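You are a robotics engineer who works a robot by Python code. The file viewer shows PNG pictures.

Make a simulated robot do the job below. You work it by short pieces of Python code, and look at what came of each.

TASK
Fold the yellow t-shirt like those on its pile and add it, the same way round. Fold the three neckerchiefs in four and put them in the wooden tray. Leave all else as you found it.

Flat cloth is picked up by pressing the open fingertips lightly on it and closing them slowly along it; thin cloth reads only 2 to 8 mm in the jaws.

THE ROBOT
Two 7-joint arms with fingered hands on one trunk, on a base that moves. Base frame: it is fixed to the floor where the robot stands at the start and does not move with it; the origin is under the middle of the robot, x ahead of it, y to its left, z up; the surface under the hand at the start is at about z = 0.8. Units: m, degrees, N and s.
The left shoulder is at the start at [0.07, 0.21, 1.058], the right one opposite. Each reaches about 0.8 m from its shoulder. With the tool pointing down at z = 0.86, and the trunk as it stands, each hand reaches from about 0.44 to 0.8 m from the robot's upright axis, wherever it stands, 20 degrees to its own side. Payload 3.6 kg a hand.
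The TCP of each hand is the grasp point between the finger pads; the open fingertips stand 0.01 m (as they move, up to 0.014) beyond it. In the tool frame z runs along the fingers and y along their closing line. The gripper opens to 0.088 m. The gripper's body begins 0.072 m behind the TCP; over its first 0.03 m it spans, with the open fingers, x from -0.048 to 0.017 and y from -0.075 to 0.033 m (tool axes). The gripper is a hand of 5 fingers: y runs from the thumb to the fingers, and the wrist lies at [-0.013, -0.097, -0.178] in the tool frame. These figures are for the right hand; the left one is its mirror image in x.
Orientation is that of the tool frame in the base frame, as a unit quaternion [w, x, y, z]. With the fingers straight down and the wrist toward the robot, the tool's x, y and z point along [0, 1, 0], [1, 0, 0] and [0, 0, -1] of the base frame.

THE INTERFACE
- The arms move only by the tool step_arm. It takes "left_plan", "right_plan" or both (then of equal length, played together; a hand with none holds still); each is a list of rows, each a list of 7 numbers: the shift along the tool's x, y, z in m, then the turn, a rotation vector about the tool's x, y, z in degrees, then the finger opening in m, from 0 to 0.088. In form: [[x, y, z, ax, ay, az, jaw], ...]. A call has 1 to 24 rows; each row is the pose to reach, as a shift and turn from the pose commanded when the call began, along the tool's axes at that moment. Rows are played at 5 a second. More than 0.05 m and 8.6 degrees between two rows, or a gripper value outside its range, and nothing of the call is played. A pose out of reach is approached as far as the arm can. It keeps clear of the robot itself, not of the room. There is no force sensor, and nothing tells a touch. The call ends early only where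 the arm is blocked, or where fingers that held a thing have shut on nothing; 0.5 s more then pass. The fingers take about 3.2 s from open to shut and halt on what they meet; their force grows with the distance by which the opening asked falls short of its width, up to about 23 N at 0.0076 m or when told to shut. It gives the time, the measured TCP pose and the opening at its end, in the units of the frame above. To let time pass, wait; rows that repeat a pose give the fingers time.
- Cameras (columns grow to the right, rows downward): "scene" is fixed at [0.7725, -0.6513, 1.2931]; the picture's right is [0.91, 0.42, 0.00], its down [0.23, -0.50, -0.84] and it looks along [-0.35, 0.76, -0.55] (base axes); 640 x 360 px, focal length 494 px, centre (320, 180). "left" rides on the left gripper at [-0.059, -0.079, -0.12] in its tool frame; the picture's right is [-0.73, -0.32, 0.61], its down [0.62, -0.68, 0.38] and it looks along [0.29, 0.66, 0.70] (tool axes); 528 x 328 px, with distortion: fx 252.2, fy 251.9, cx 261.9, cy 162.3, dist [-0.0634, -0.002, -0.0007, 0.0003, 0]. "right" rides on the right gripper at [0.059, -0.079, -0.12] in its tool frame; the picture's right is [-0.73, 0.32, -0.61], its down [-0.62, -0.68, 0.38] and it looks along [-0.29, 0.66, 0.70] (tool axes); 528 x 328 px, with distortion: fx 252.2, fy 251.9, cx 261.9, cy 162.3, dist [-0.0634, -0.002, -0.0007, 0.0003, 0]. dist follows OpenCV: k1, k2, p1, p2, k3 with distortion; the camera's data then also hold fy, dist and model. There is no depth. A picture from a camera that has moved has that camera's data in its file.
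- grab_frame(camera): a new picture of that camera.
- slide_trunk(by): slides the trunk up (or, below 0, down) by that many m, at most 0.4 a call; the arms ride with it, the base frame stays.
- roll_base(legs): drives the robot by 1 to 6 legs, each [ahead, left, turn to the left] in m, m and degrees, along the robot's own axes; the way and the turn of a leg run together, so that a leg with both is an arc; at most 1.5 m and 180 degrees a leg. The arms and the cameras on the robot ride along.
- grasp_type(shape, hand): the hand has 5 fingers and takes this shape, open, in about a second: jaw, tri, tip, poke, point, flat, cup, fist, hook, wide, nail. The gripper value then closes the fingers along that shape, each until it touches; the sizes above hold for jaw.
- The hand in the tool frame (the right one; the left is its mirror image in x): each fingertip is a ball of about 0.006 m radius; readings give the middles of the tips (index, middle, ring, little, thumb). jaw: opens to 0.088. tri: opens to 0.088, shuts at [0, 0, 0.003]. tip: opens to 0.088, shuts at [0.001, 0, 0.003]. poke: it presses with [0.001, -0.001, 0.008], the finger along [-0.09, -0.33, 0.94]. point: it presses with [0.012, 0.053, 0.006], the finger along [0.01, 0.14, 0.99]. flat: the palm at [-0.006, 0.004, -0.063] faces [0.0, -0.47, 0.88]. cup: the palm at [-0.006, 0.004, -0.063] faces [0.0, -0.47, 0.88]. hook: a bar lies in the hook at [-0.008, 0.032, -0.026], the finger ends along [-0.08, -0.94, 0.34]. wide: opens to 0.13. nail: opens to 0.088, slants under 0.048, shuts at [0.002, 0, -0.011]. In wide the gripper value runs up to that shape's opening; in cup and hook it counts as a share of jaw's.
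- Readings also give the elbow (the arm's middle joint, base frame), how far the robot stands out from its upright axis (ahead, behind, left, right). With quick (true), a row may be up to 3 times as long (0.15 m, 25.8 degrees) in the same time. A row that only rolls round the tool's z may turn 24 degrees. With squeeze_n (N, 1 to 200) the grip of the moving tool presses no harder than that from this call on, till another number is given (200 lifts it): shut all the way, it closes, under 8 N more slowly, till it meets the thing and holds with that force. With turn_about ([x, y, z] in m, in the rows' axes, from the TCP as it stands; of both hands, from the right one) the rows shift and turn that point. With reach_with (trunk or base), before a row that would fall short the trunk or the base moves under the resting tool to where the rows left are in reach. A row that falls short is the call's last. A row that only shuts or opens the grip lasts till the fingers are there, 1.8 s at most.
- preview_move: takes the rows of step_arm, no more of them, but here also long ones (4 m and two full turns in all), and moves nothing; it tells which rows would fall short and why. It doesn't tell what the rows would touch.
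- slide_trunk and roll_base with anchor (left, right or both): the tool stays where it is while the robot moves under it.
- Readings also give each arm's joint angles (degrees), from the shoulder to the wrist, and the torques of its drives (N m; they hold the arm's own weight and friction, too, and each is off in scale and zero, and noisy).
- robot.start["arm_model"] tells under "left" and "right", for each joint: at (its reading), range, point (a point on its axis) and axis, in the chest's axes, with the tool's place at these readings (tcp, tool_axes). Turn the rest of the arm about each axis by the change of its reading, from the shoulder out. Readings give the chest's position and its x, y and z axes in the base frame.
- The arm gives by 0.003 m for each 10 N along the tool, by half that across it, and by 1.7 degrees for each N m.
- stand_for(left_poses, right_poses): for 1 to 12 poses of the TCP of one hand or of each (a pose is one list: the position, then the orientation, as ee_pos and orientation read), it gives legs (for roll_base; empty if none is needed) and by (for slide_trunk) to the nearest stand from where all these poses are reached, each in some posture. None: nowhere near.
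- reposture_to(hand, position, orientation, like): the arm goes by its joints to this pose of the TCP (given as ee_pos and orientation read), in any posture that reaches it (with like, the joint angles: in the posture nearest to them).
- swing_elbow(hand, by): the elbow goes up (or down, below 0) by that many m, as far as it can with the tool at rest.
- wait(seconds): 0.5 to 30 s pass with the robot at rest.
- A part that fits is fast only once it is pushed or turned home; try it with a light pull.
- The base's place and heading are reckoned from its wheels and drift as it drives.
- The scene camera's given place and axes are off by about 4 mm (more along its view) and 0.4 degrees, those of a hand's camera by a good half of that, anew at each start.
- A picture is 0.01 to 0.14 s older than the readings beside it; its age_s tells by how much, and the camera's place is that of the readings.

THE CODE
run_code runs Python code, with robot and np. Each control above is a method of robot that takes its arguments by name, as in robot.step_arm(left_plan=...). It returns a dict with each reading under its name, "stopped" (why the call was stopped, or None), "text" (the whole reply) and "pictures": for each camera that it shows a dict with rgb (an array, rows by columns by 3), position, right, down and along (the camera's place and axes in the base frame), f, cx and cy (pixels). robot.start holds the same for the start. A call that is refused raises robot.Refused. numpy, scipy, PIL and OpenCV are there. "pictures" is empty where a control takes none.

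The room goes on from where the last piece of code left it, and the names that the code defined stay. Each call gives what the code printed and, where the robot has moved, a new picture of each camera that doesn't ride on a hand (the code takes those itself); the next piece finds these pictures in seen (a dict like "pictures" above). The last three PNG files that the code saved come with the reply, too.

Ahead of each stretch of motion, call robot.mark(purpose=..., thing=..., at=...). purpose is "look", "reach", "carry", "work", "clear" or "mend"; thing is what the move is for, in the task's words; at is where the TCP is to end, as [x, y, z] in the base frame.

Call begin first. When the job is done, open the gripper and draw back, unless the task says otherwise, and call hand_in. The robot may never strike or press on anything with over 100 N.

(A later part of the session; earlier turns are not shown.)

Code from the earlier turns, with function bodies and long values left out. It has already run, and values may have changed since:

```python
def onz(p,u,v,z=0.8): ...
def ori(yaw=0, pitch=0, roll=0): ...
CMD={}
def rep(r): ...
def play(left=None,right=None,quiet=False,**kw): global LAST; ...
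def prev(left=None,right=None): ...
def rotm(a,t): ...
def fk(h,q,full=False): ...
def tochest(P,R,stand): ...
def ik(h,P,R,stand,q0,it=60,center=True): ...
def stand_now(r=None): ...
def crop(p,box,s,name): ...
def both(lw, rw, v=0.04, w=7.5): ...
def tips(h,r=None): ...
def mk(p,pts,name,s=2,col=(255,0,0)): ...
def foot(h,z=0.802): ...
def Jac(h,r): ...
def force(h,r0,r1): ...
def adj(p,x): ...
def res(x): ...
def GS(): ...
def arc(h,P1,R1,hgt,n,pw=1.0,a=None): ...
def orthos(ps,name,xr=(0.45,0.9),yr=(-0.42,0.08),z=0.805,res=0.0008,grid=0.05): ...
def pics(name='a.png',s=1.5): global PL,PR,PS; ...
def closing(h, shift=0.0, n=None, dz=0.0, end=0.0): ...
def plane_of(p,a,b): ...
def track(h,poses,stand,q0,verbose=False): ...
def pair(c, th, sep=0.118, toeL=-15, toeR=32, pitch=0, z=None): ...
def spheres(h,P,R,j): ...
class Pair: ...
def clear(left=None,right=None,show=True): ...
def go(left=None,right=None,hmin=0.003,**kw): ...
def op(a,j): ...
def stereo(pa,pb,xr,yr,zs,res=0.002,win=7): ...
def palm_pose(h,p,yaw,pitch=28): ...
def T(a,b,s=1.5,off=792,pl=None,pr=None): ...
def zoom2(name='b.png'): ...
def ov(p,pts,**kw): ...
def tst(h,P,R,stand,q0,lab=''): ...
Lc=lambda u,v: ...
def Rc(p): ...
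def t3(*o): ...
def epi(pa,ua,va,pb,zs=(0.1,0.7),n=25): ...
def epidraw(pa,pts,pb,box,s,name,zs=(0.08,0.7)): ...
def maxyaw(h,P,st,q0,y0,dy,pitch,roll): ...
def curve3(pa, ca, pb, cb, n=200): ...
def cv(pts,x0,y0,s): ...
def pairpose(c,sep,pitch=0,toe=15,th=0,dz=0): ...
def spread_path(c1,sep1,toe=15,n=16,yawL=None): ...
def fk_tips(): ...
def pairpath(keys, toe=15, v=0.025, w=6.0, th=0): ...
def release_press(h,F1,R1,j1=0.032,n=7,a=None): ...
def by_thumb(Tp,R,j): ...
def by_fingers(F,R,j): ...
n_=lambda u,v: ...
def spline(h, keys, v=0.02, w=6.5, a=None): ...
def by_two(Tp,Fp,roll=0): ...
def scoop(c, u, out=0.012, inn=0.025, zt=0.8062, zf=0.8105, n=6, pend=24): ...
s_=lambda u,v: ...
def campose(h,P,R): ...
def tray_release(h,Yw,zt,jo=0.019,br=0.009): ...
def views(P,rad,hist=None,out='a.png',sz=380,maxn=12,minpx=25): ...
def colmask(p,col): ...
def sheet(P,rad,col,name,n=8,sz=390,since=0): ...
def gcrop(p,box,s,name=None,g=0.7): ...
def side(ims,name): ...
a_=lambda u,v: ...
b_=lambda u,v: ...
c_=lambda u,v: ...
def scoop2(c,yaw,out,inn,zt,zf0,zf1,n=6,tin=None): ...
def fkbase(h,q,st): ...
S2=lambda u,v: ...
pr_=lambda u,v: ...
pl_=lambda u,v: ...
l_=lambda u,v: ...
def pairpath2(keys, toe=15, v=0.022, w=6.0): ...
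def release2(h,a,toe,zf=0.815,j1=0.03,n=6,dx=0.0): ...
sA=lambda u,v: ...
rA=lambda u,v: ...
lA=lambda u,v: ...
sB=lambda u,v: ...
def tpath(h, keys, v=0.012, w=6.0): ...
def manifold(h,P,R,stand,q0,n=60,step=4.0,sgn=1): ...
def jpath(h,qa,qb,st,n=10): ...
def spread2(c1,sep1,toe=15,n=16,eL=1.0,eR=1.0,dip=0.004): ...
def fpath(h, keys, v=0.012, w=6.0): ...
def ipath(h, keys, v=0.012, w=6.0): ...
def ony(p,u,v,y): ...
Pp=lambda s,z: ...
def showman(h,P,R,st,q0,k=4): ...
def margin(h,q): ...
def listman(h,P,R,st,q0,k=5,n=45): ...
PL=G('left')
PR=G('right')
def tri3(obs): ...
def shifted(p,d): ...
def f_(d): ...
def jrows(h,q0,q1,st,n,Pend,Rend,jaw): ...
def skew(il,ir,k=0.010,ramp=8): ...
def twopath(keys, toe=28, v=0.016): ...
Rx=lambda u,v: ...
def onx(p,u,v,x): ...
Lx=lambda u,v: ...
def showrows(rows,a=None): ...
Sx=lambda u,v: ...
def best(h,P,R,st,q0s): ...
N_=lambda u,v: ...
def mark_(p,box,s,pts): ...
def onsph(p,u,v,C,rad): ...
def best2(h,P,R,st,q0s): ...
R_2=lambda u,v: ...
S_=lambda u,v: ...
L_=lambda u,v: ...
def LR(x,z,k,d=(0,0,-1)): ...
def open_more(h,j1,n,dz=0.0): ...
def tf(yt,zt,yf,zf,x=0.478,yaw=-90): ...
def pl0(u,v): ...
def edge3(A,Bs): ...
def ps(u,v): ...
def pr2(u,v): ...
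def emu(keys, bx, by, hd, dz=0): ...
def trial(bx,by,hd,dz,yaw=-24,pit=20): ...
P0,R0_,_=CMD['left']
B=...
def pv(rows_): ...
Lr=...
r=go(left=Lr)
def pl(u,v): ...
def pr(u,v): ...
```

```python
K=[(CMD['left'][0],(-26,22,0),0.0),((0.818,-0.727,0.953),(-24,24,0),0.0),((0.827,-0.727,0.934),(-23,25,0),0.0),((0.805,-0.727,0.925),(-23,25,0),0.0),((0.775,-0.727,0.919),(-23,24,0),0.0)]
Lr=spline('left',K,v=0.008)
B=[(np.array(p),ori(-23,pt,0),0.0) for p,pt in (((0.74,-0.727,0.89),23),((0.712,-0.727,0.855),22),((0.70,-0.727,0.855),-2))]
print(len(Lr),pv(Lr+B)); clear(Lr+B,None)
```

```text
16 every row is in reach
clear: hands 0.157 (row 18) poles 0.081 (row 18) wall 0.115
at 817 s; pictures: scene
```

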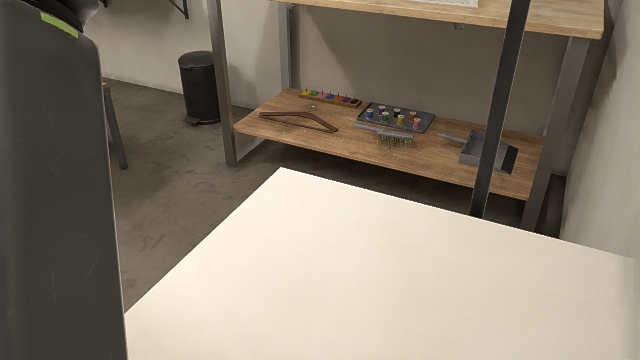

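```python
robot.mark(purpose="carry",thing="red neckerchief",at=[0.775,-0.727,0.919])
r=go(left=Lr); print(r['stopped'])
pics('s1.png'); gcrop(PR,(50,30,250,240),5,'s2.png'); gcrop(PL,(150,60,528,328),4,'s3.png')
```

```text
clear: hands 0.172 (row 15) poles 0.089 (row 7) wall 0.115
left [ 0.7748 -0.7265  0.9189] err [-0.2  0.5 -0.1] ang 0.3 jaw 0.0049 elbow [0.528, -0.417, 1.187] q [98.3, 12.7, -122.4, 91.3, 20.0, -43.3, 104.9]
right [ 0.6014 -0.9295  1.0228] err [ 0.2 -0.1 -0.3] ang 0.0 jaw 0.0304 elbow [0.261, -1.192, 1.16] q [96.3, 90.5, -93.6, 128.2, 89.2, -47.3, 56.5]
t 821.0 stopped None base [0.1594, -0.6791, 1.0] chest [0.1609, -0.6775, 1.1588]
None
at 821 s; pictures: scene, s1.png, s2.png, s3.png
```

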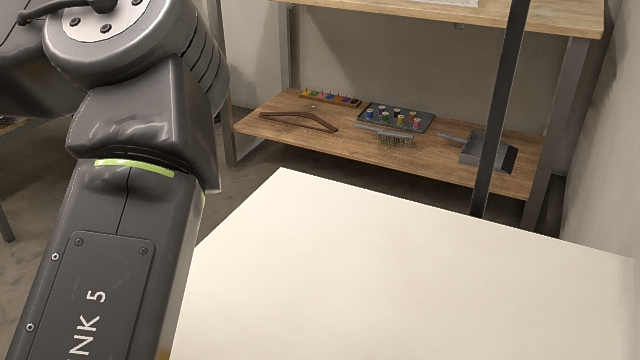

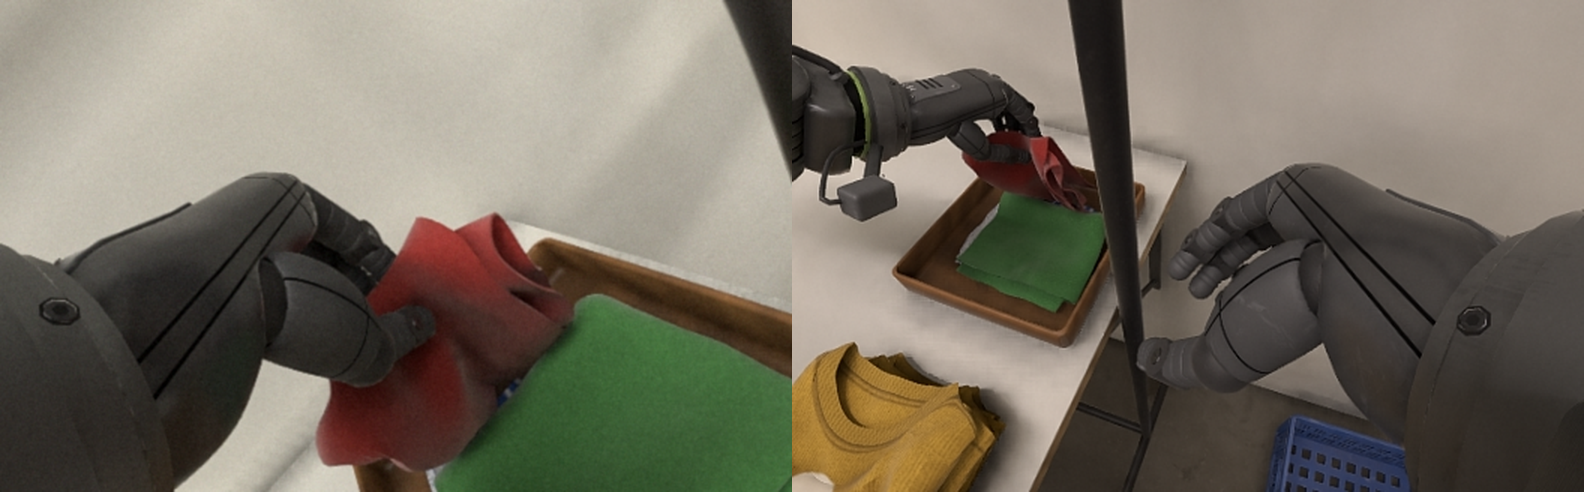

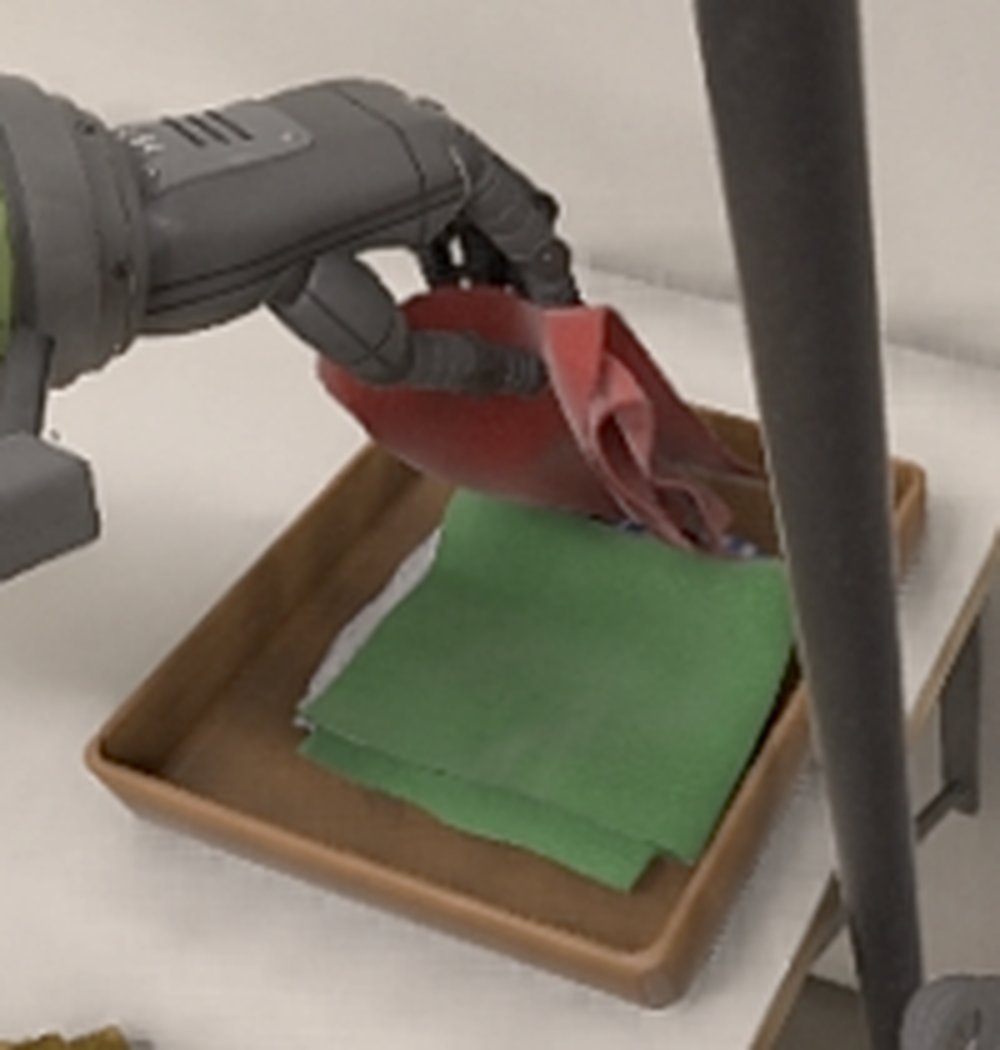

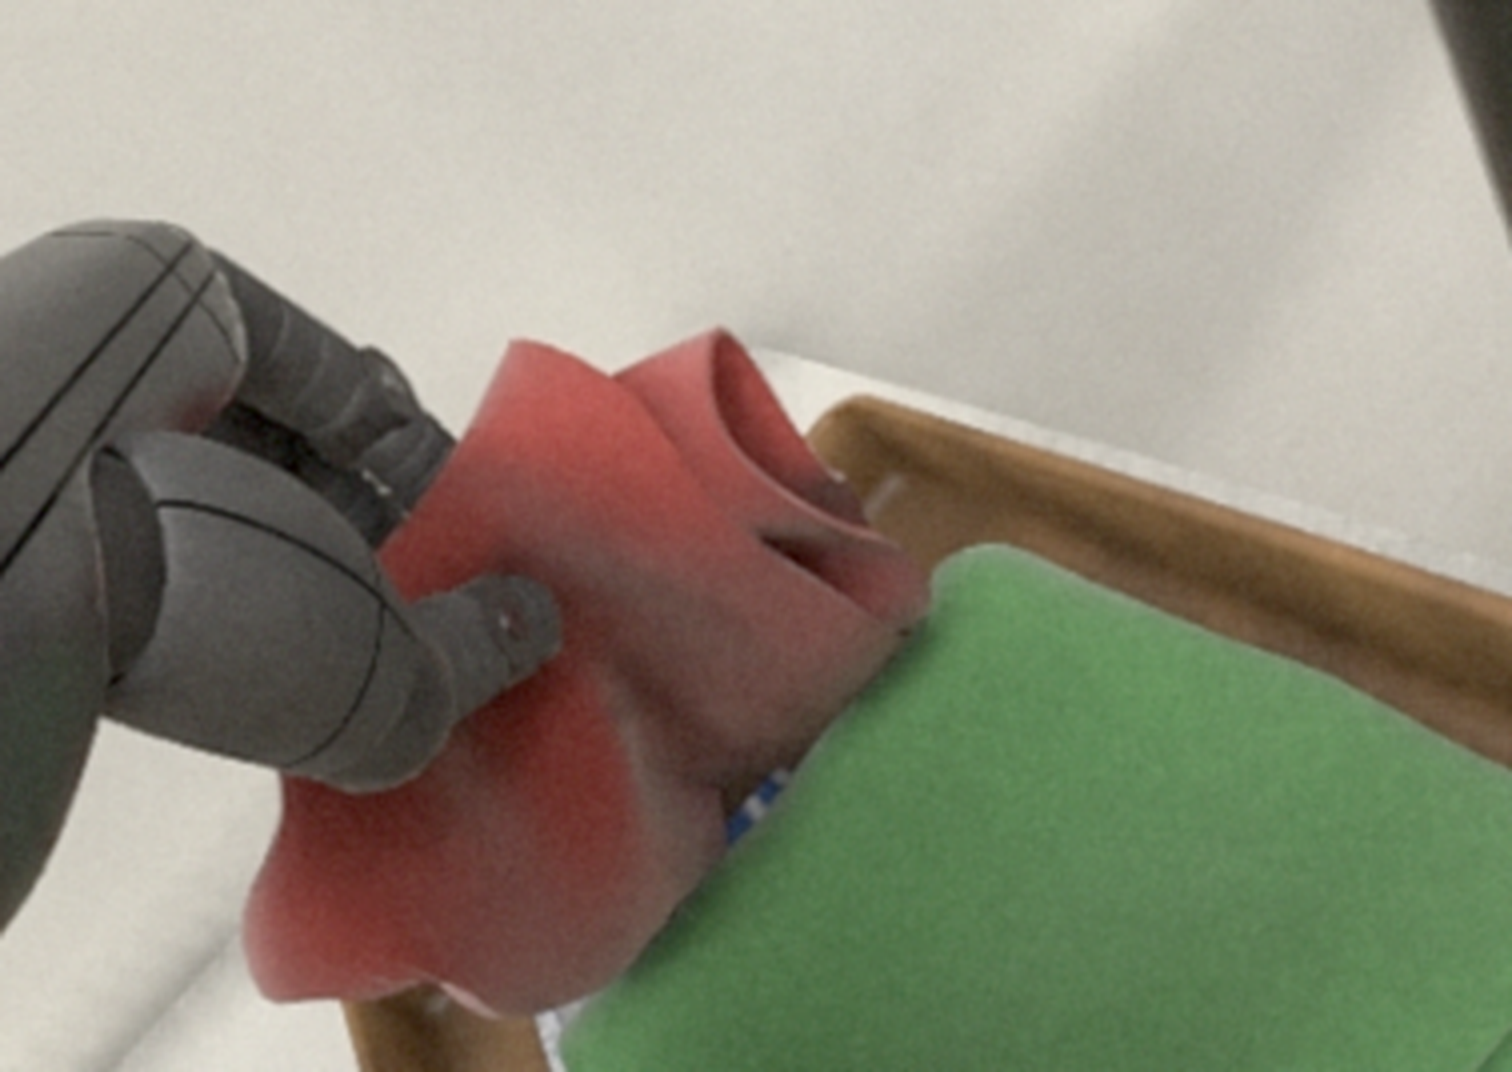

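```python
K=[(CMD['left'][0],(-23,24,0),0.0),((0.747,-0.727,0.904),(-23,24,0),0.0),((0.724,-0.727,0.880),(-23,24,0),0.0),((0.712,-0.727,0.856),(-23,24,0),0.0)]
Lr=spline('left',K,v=0.009)
print(len(Lr),pv(Lr))
robot.mark(purpose="carry",thing="red neckerchief",at=[0.712,-0.727,0.856])
r=go(left=Lr); print(r['stopped'])
pics('s1.png'); gcrop(PR,(30,60,250,260),5,'s2.png'); gcrop(PL,(150,60,528,328),4,'s3.png'); print(tips('left'))
```

```text
13 every row is in reach
clear: hands 0.172 (row 0) poles 0.091 (row 7) wall 0.172
left [ 0.7123 -0.7277  0.8561] err [ 0.3 -0.7  0.1] ang 0.2 jaw 0.0049 elbow [0.528, -0.412, 1.144] q [90.3, 13.5, -124.0, 100.1, 7.6, -54.7, 112.3]
right [ 0.6015 -0.9296  1.0228] err [ 0.3 -0.2 -0.3] ang 0.0 jaw 0.0304 elbow [0.262, -1.192, 1.16] q [96.3, 90.5, -93.6, 128.2, 89.2, -47.4, 56.5]
t 823.9 stopped None base [0.1594, -0.6791, 1.0] chest [0.1608, -0.6776, 1.1585]
None
[[ 0.72027764 -0.73637959  0.85758052]
 [ 0.72329503 -0.72224341  0.85603011]
 [ 0.72544097 -0.70740986  0.8573942 ]
 [ 0.72673992 -0.69415928  0.867767  ]
 [ 0.70882259 -0.7301426   0.85477662]]
at 824 s; pictures: scene, s1.png, s2.png, s3.png
```

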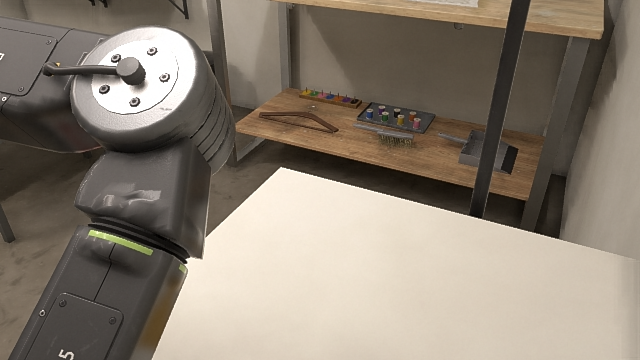

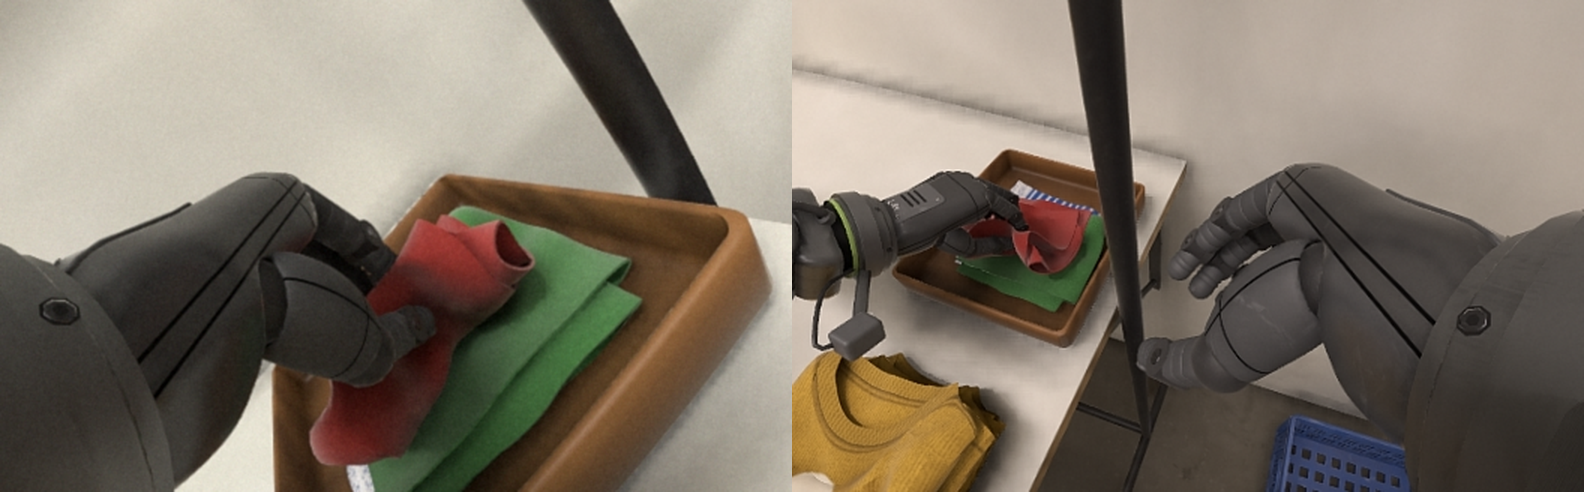

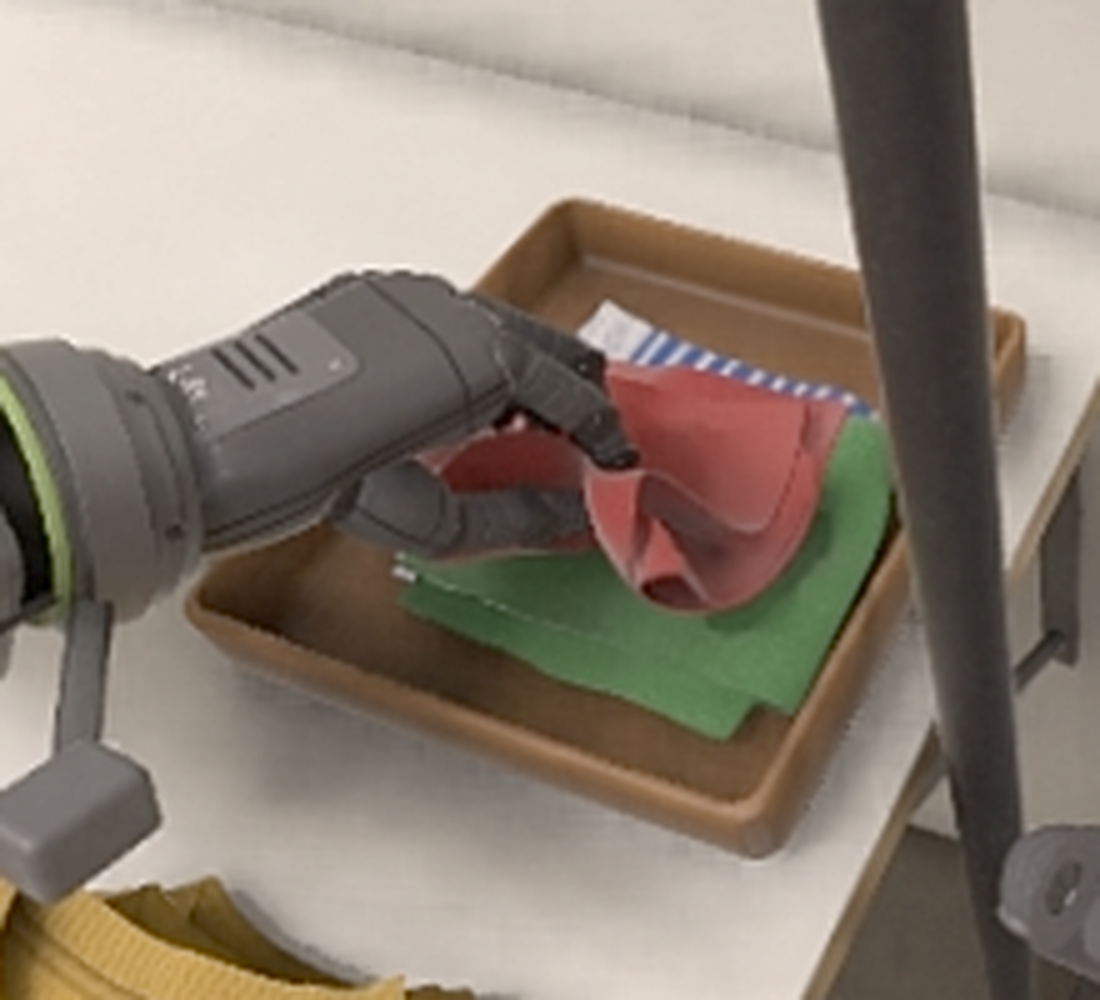

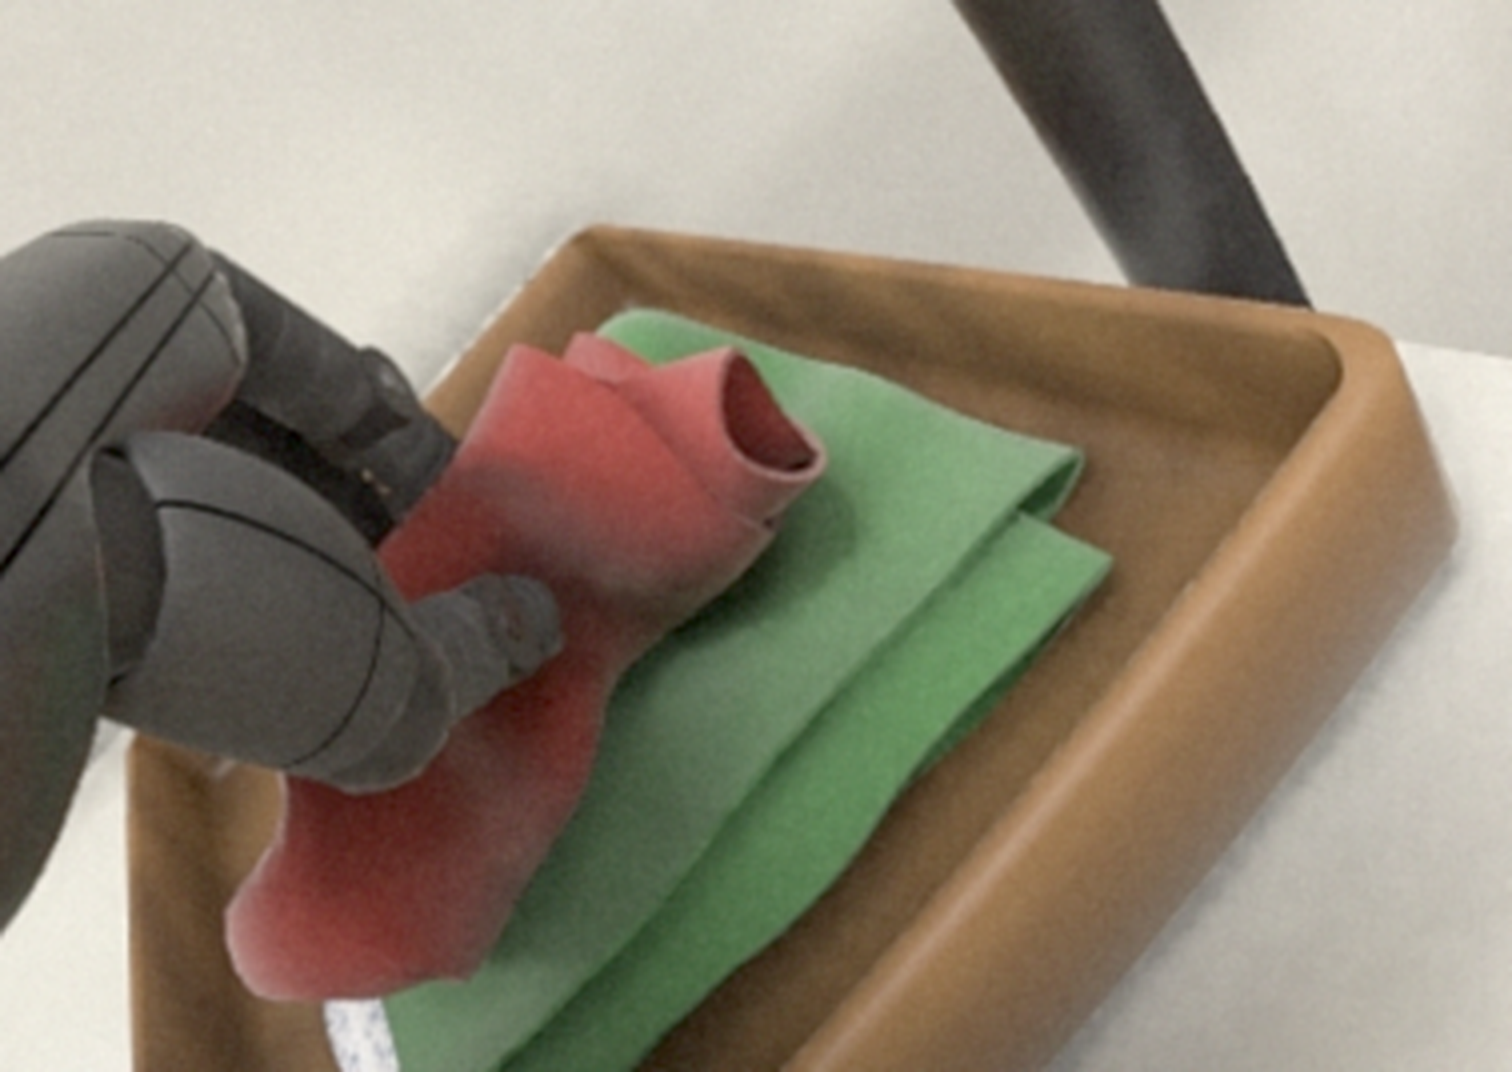

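```python
def pr(u,v): return (PR,30+u/5,60+v/5)
for n,(u,v) in dict(second=(845,403),top=(805,400),endmid=(680,368),endfar=(610,362),greenfar=(878,420),bend=(720,612)).items():
    print(n,[np.round(onz(*pr(u,v),z),3) for z in (0.82,0.83,0.84)])
print('second',tri3([pr(845,403),pl(580,335)]))
print('crease_in',tri3([pr(655,578),pl(730,348)]),'crease_out',tri3([pr(640,475),pl(515,345)]))
print('green corners',tri3([pr(790,712),pl(1083,455)]),tri3([pr(725,740),pl(1110,560)]),tri3([pr(878,420),pl(635,310)]))
print('tray',tri3([pr(755,815),pl(1370,335)]),tri3([pr(1020,320),pl(592,228)]))
```

```text
second [array([ 0.804, -0.772,  0.82 ]), array([ 0.796, -0.777,  0.83 ]), array([ 0.788, -0.782,  0.84 ])]
top [array([ 0.8  , -0.758,  0.82 ]), array([ 0.793, -0.763,  0.83 ]), array([ 0.785, -0.769,  0.84 ])]
endmid [array([ 0.801, -0.708,  0.82 ]), array([ 0.793, -0.714,  0.83 ]), array([ 0.785, -0.721,  0.84 ])]
endfar [array([ 0.795, -0.682,  0.82 ]), array([ 0.788, -0.689,  0.83 ]), array([ 0.78 , -0.697,  0.84 ])]
greenfar [array([ 0.8  , -0.787,  0.82 ]), array([ 0.792, -0.791,  0.83 ]), array([ 0.784, -0.796,  0.84 ])]
bend [array([ 0.709, -0.771,  0.82 ]), array([ 0.704, -0.776,  0.83 ]), array([ 0.699, -0.781,  0.84 ])]
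second (array([ 0.7859, -0.784 ,  0.8405]), array([0.0017, 0.0017]))
crease_in (array([ 0.6884, -0.7738,  0.868 ]), array([0.0011, 0.0011])) crease_out (array([ 0.7126, -0.7592,  0.8805]), array([0.0005, 0.0005]))
green corners (array([ 0.6864, -0.8039,  0.8088]), array([0.0017, 0.0017])) (array([ 0.6718, -0.789 ,  0.8089]), array([0.0014, 0.0014])) (array([ 0.7849, -0.7963,  0.8356]), array([0.0029, 0.0029]))
tray (array([ 0.6456, -0.8164,  0.8303]), array([0.0008, 0.0008])) (array([ 0.8507, -0.8241,  0.8307]), array([0.0026, 0.0026]))
at 824 s; pictures: none, as the robot has not moved
```

```python
Lr=release2('left',CMD['left'],-23,zf=0.856,j1=0.055,n=11)
showrows(Lr,CMD['left']); print(pv(Lr)); clear(Lr,None)
```

```text
[ 0.71  -0.726  0.856] 0.005 thumb [ 0.7031 -0.7232  0.851 ] fing [ 0.718 -0.73   0.856] 0.002 4.5
[ 0.708 -0.725  0.856] 0.01 thumb [ 0.6984 -0.7212  0.8511] fing [ 0.718 -0.73   0.856] 0.002 4.5
[ 0.706 -0.724  0.856] 0.015 thumb [ 0.6937 -0.7192  0.852 ] fing [ 0.718 -0.73   0.856] 0.002 4.5
[ 0.703 -0.723  0.857] 0.02 thumb [ 0.6889 -0.7172  0.8536] fing [ 0.718 -0.73   0.856] 0.003 4.5
[ 0.701 -0.722  0.859] 0.025 thumb [ 0.6843 -0.7152  0.8561] fing [ 0.718 -0.73   0.856] 0.003 4.5
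[ 0.699 -0.722  0.86 ] 0.03 thumb [ 0.6798 -0.7133  0.8593] fing [ 0.718 -0.73   0.856] 0.003 4.5
[ 0.697 -0.721  0.861] 0.035 thumb [ 0.6754 -0.7115  0.8613] fing [ 0.718 -0.73   0.856] 0.003 2.1
[ 0.695 -0.72   0.862] 0.04 thumb [ 0.6708 -0.7095  0.8618] fing [ 0.718 -0.73   0.856] 0.003 0.0
[ 0.693 -0.719  0.862] 0.045 thumb [ 0.6662 -0.7076  0.8623] fing [ 0.718 -0.73   0.856] 0.003 0.0
[ 0.69  -0.718  0.862] 0.05 thumb [ 0.6616 -0.7056  0.8628] fing [ 0.718 -0.73   0.856] 0.003 0.0
[ 0.688 -0.717  0.862] 0.055 thumb [ 0.657  -0.7037  0.8633] fing [ 0.718 -0.73   0.856] 0.003 0.0
every row is in reach
clear: hands 0.158 (row 6) poles 0.085 (row 6) wall 0.216
at 824 s; pictures: scene
```

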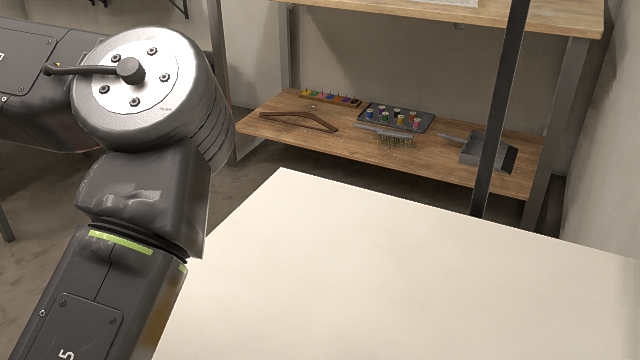

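```python
print('cam',PL['position'])
low=[(np.array([0.712,-0.727,0.850]),ori(-23,22,0),0.0),(np.array([0.712,-0.727,0.8445]),ori(-23,20,0),0.0)]
Lr=low+release2('left',low[-1],-23,zf=0.846,j1=0.05,n=10)
showrows(Lr,CMD['left']); print(pv(Lr))
print([round((P+R_.apply([-0.059,-0.079,-0.12]))[2],3) for P,R_,j in Lr])
robot.mark(purpose="clear",thing="red neckerchief",at=[float(v) for v in Lr[-1][0]])
r=go(left=Lr); print(r['stopped'])
pics('s1.png'); gcrop(PR,(30,40,250,260),5,'s2.png'); gcrop(PL,(150,60,528,328),4,'s3.png'); print(tips('left'))
```

```text
cam [ 0.5792 -0.7353  0.9353]
[ 0.712 -0.727  0.85 ] 0.0 thumb [ 0.7076 -0.7251  0.8459] fing [ 0.718 -0.73   0.849] 0.006 2.0
[ 0.712 -0.727  0.844] 0.0 thumb [ 0.7074 -0.7251  0.8406] fing [ 0.718 -0.73   0.844] 0.005 2.0
[ 0.71  -0.726  0.845] 0.005 thumb [ 0.7029 -0.7231  0.8404] fing [ 0.718 -0.73   0.844] 0.002 4.3
[ 0.708 -0.725  0.845] 0.01 thumb [ 0.6982 -0.7211  0.8409] fing [ 0.718 -0.73   0.844] 0.002 4.2
[ 0.706 -0.724  0.846] 0.015 thumb [ 0.6935 -0.7191  0.8422] fing [ 0.718 -0.73   0.845] 0.002 4.3
[ 0.703 -0.723  0.847] 0.02 thumb [ 0.6888 -0.7172  0.8442] fing [ 0.718 -0.73   0.845] 0.003 4.3
[ 0.701 -0.722  0.849] 0.025 thumb [ 0.6843 -0.7152  0.8469] fing [ 0.718 -0.73   0.845] 0.003 4.2
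[ 0.699 -0.722  0.85 ] 0.03 thumb [ 0.6799 -0.7134  0.8501] fing [ 0.718 -0.73   0.845] 0.003 3.8
[ 0.697 -0.721  0.851] 0.035 thumb [ 0.6753 -0.7114  0.8508] fing [ 0.718 -0.73   0.846] 0.003 0.0
[ 0.695 -0.72   0.851] 0.04 thumb [ 0.6707 -0.7095  0.8515] fing [ 0.718 -0.73   0.846] 0.003 0.0
[ 0.692 -0.719  0.852] 0.045 thumb [ 0.6661 -0.7075  0.8522] fing [ 0.718 -0.73   0.846] 0.003 0.0
[ 0.69  -0.718  0.852] 0.05 thumb [ 0.6616 -0.7056  0.8529] fing [ 0.718 -0.73   0.846] 0.003 0.0
every row is in reach
[np.float64(0.932), np.float64(0.93), np.float64(0.939), np.float64(0.947), np.float64(0.955), np.float64(0.963), np.float64(0.97), np.float64(0.977), np.float64(0.977), np.float64(0.978), np.float64(0.978), np.float64(0.979)]
clear: hands 0.159 (row 7) poles 0.084 (row 7) wall 0.216
left [ 0.6899 -0.7179  0.8525] err [-0.2 -0.2  0.3] ang 0.2 jaw 0.0483 elbow [0.53, -0.423, 1.165] q [93.4, 11.8, -116.6, 91.1, 58.6, -49.2, 73.4]
right [ 0.6014 -0.9296  1.023 ] err [ 0.2 -0.2 -0.1] ang 0.0 jaw 0.0304 elbow [0.262, -1.192, 1.161] q [96.2, 90.5, -93.7, 128.2, 89.1, -47.2, 56.6]
t 826.7 stopped None base [0.1594, -0.6791, 1.0] chest [0.1608, -0.6777, 1.1599]
None
[[ 0.71654785 -0.73377044  0.84584636]
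 [ 0.72151952 -0.72088879  0.84701062]
 [ 0.72691895 -0.70895298  0.84891134]
 [ 0.73600585 -0.69850046  0.85970545]
 [ 0.66145931 -0.70429886  0.85269098]]
at 827 s; pictures: scene, s1.png, s2.png, s3.png
```

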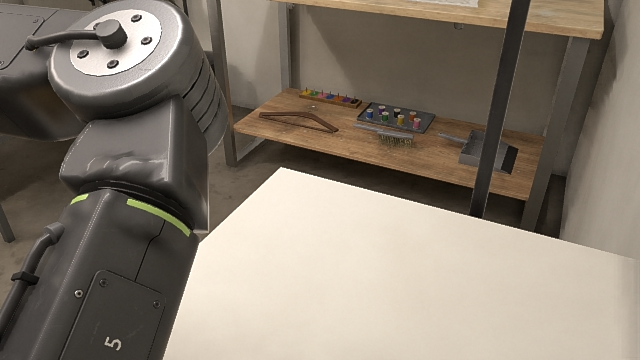

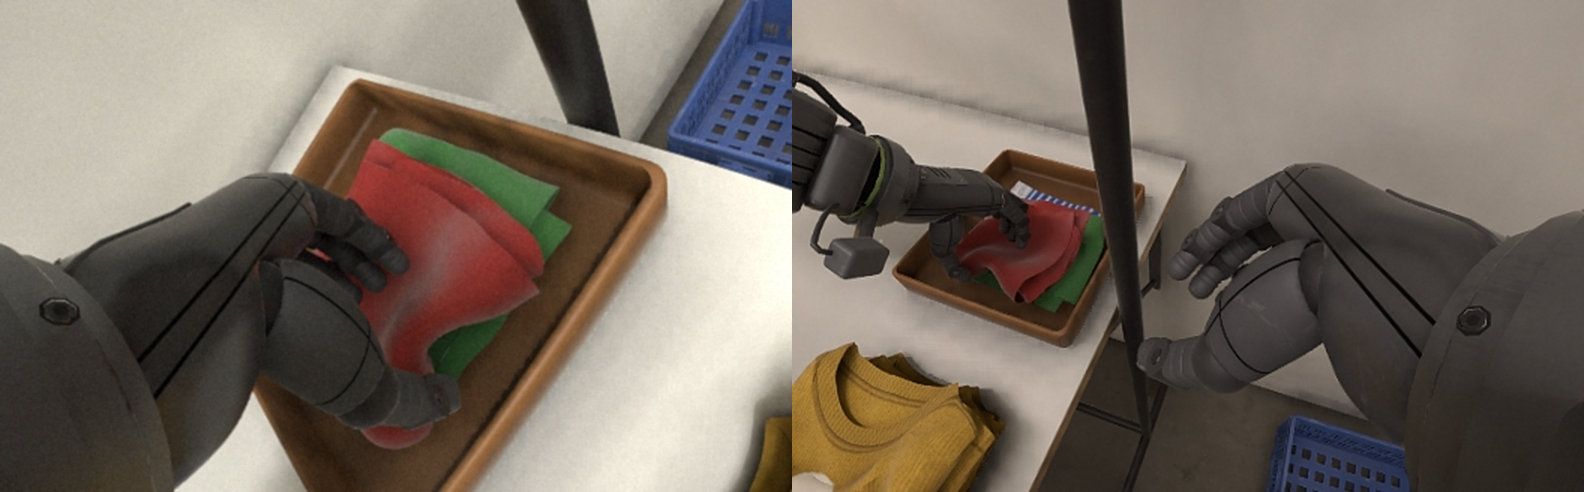

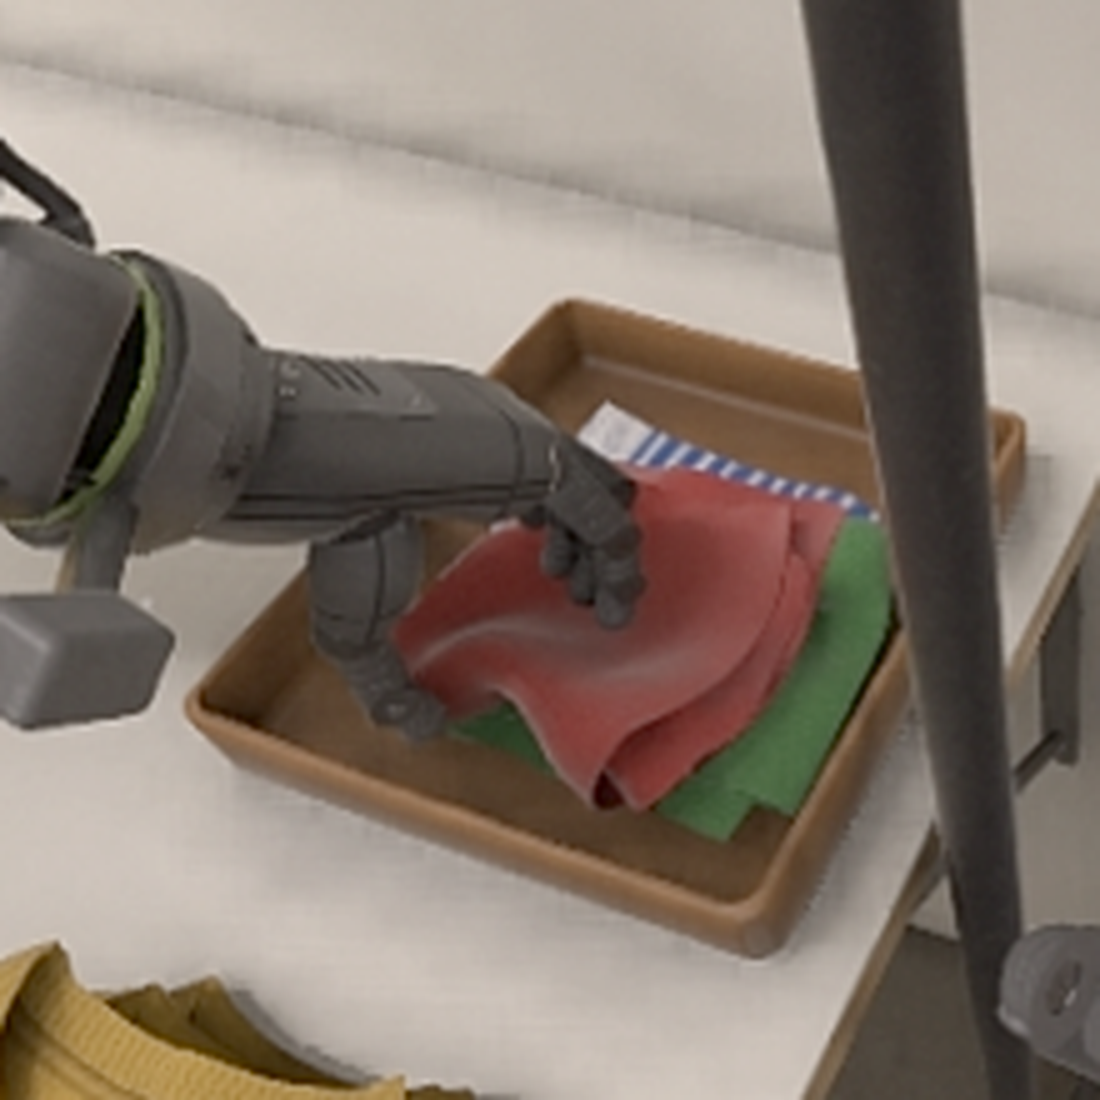

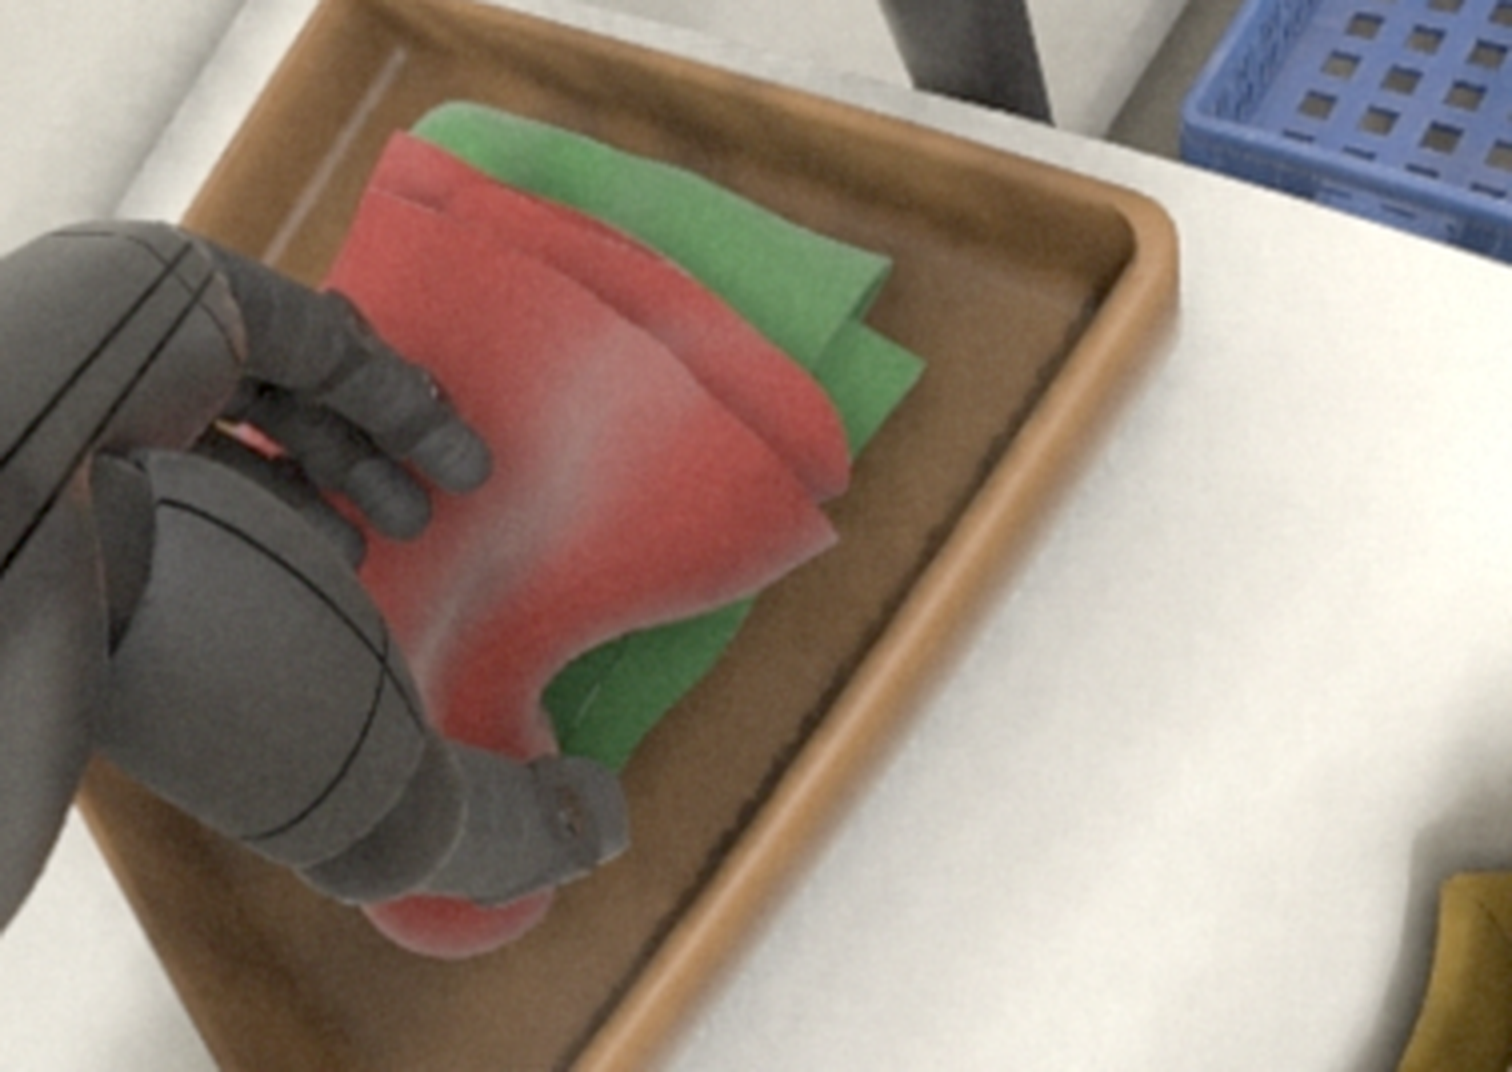

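```python
P0=CMD['left'][0]
K=[(P0,(-23,-5,0),0.05),(P0+[-0.004,0.002,0.025],(-23,-5,0),0.058),(P0+[-0.016,0.012,0.075],(-25,-7,0),0.066),(P0+[-0.04,0.03,0.115],(-28,-9,0),0.07)]
Lr=spline('left',K,v=0.014)
print(len(Lr),pv(Lr))
robot.mark(purpose="clear",thing="red neckerchief",at=[float(v) for v in Lr[-1][0]])
r=go(left=Lr); print(r['stopped'])
PLa,PRa=PL,PR
pics('s1.png'); gcrop(PR,(55,85,250,245),6,'s2.png'); gcrop(PL,(200,100,440,328),5,'s3.png')
```

```text
12 every row is in reach
clear: hands 0.162 (row 1) poles 0.085 (row 0) wall 0.216
left [ 0.6499 -0.6879  0.9669] err [-0.2 -0.2 -0.3] ang 0.1 jaw 0.0696 elbow [0.509, -0.375, 1.236] q [107.0, 21.4, -109.7, 105.1, 76.8, -57.4, 61.3]
right [ 0.6013 -0.9294  1.0231] err [0.1 0.  0. ] ang 0.0 jaw 0.0304 elbow [0.262, -1.192, 1.16] q [96.2, 90.5, -93.6, 128.1, 89.2, -47.2, 56.5]
t 829.4 stopped None base [0.1594, -0.6791, 1.0] chest [0.1605, -0.6773, 1.1592]
None
at 829 s; pictures: scene, s1.png, s2.png, s3.png
```

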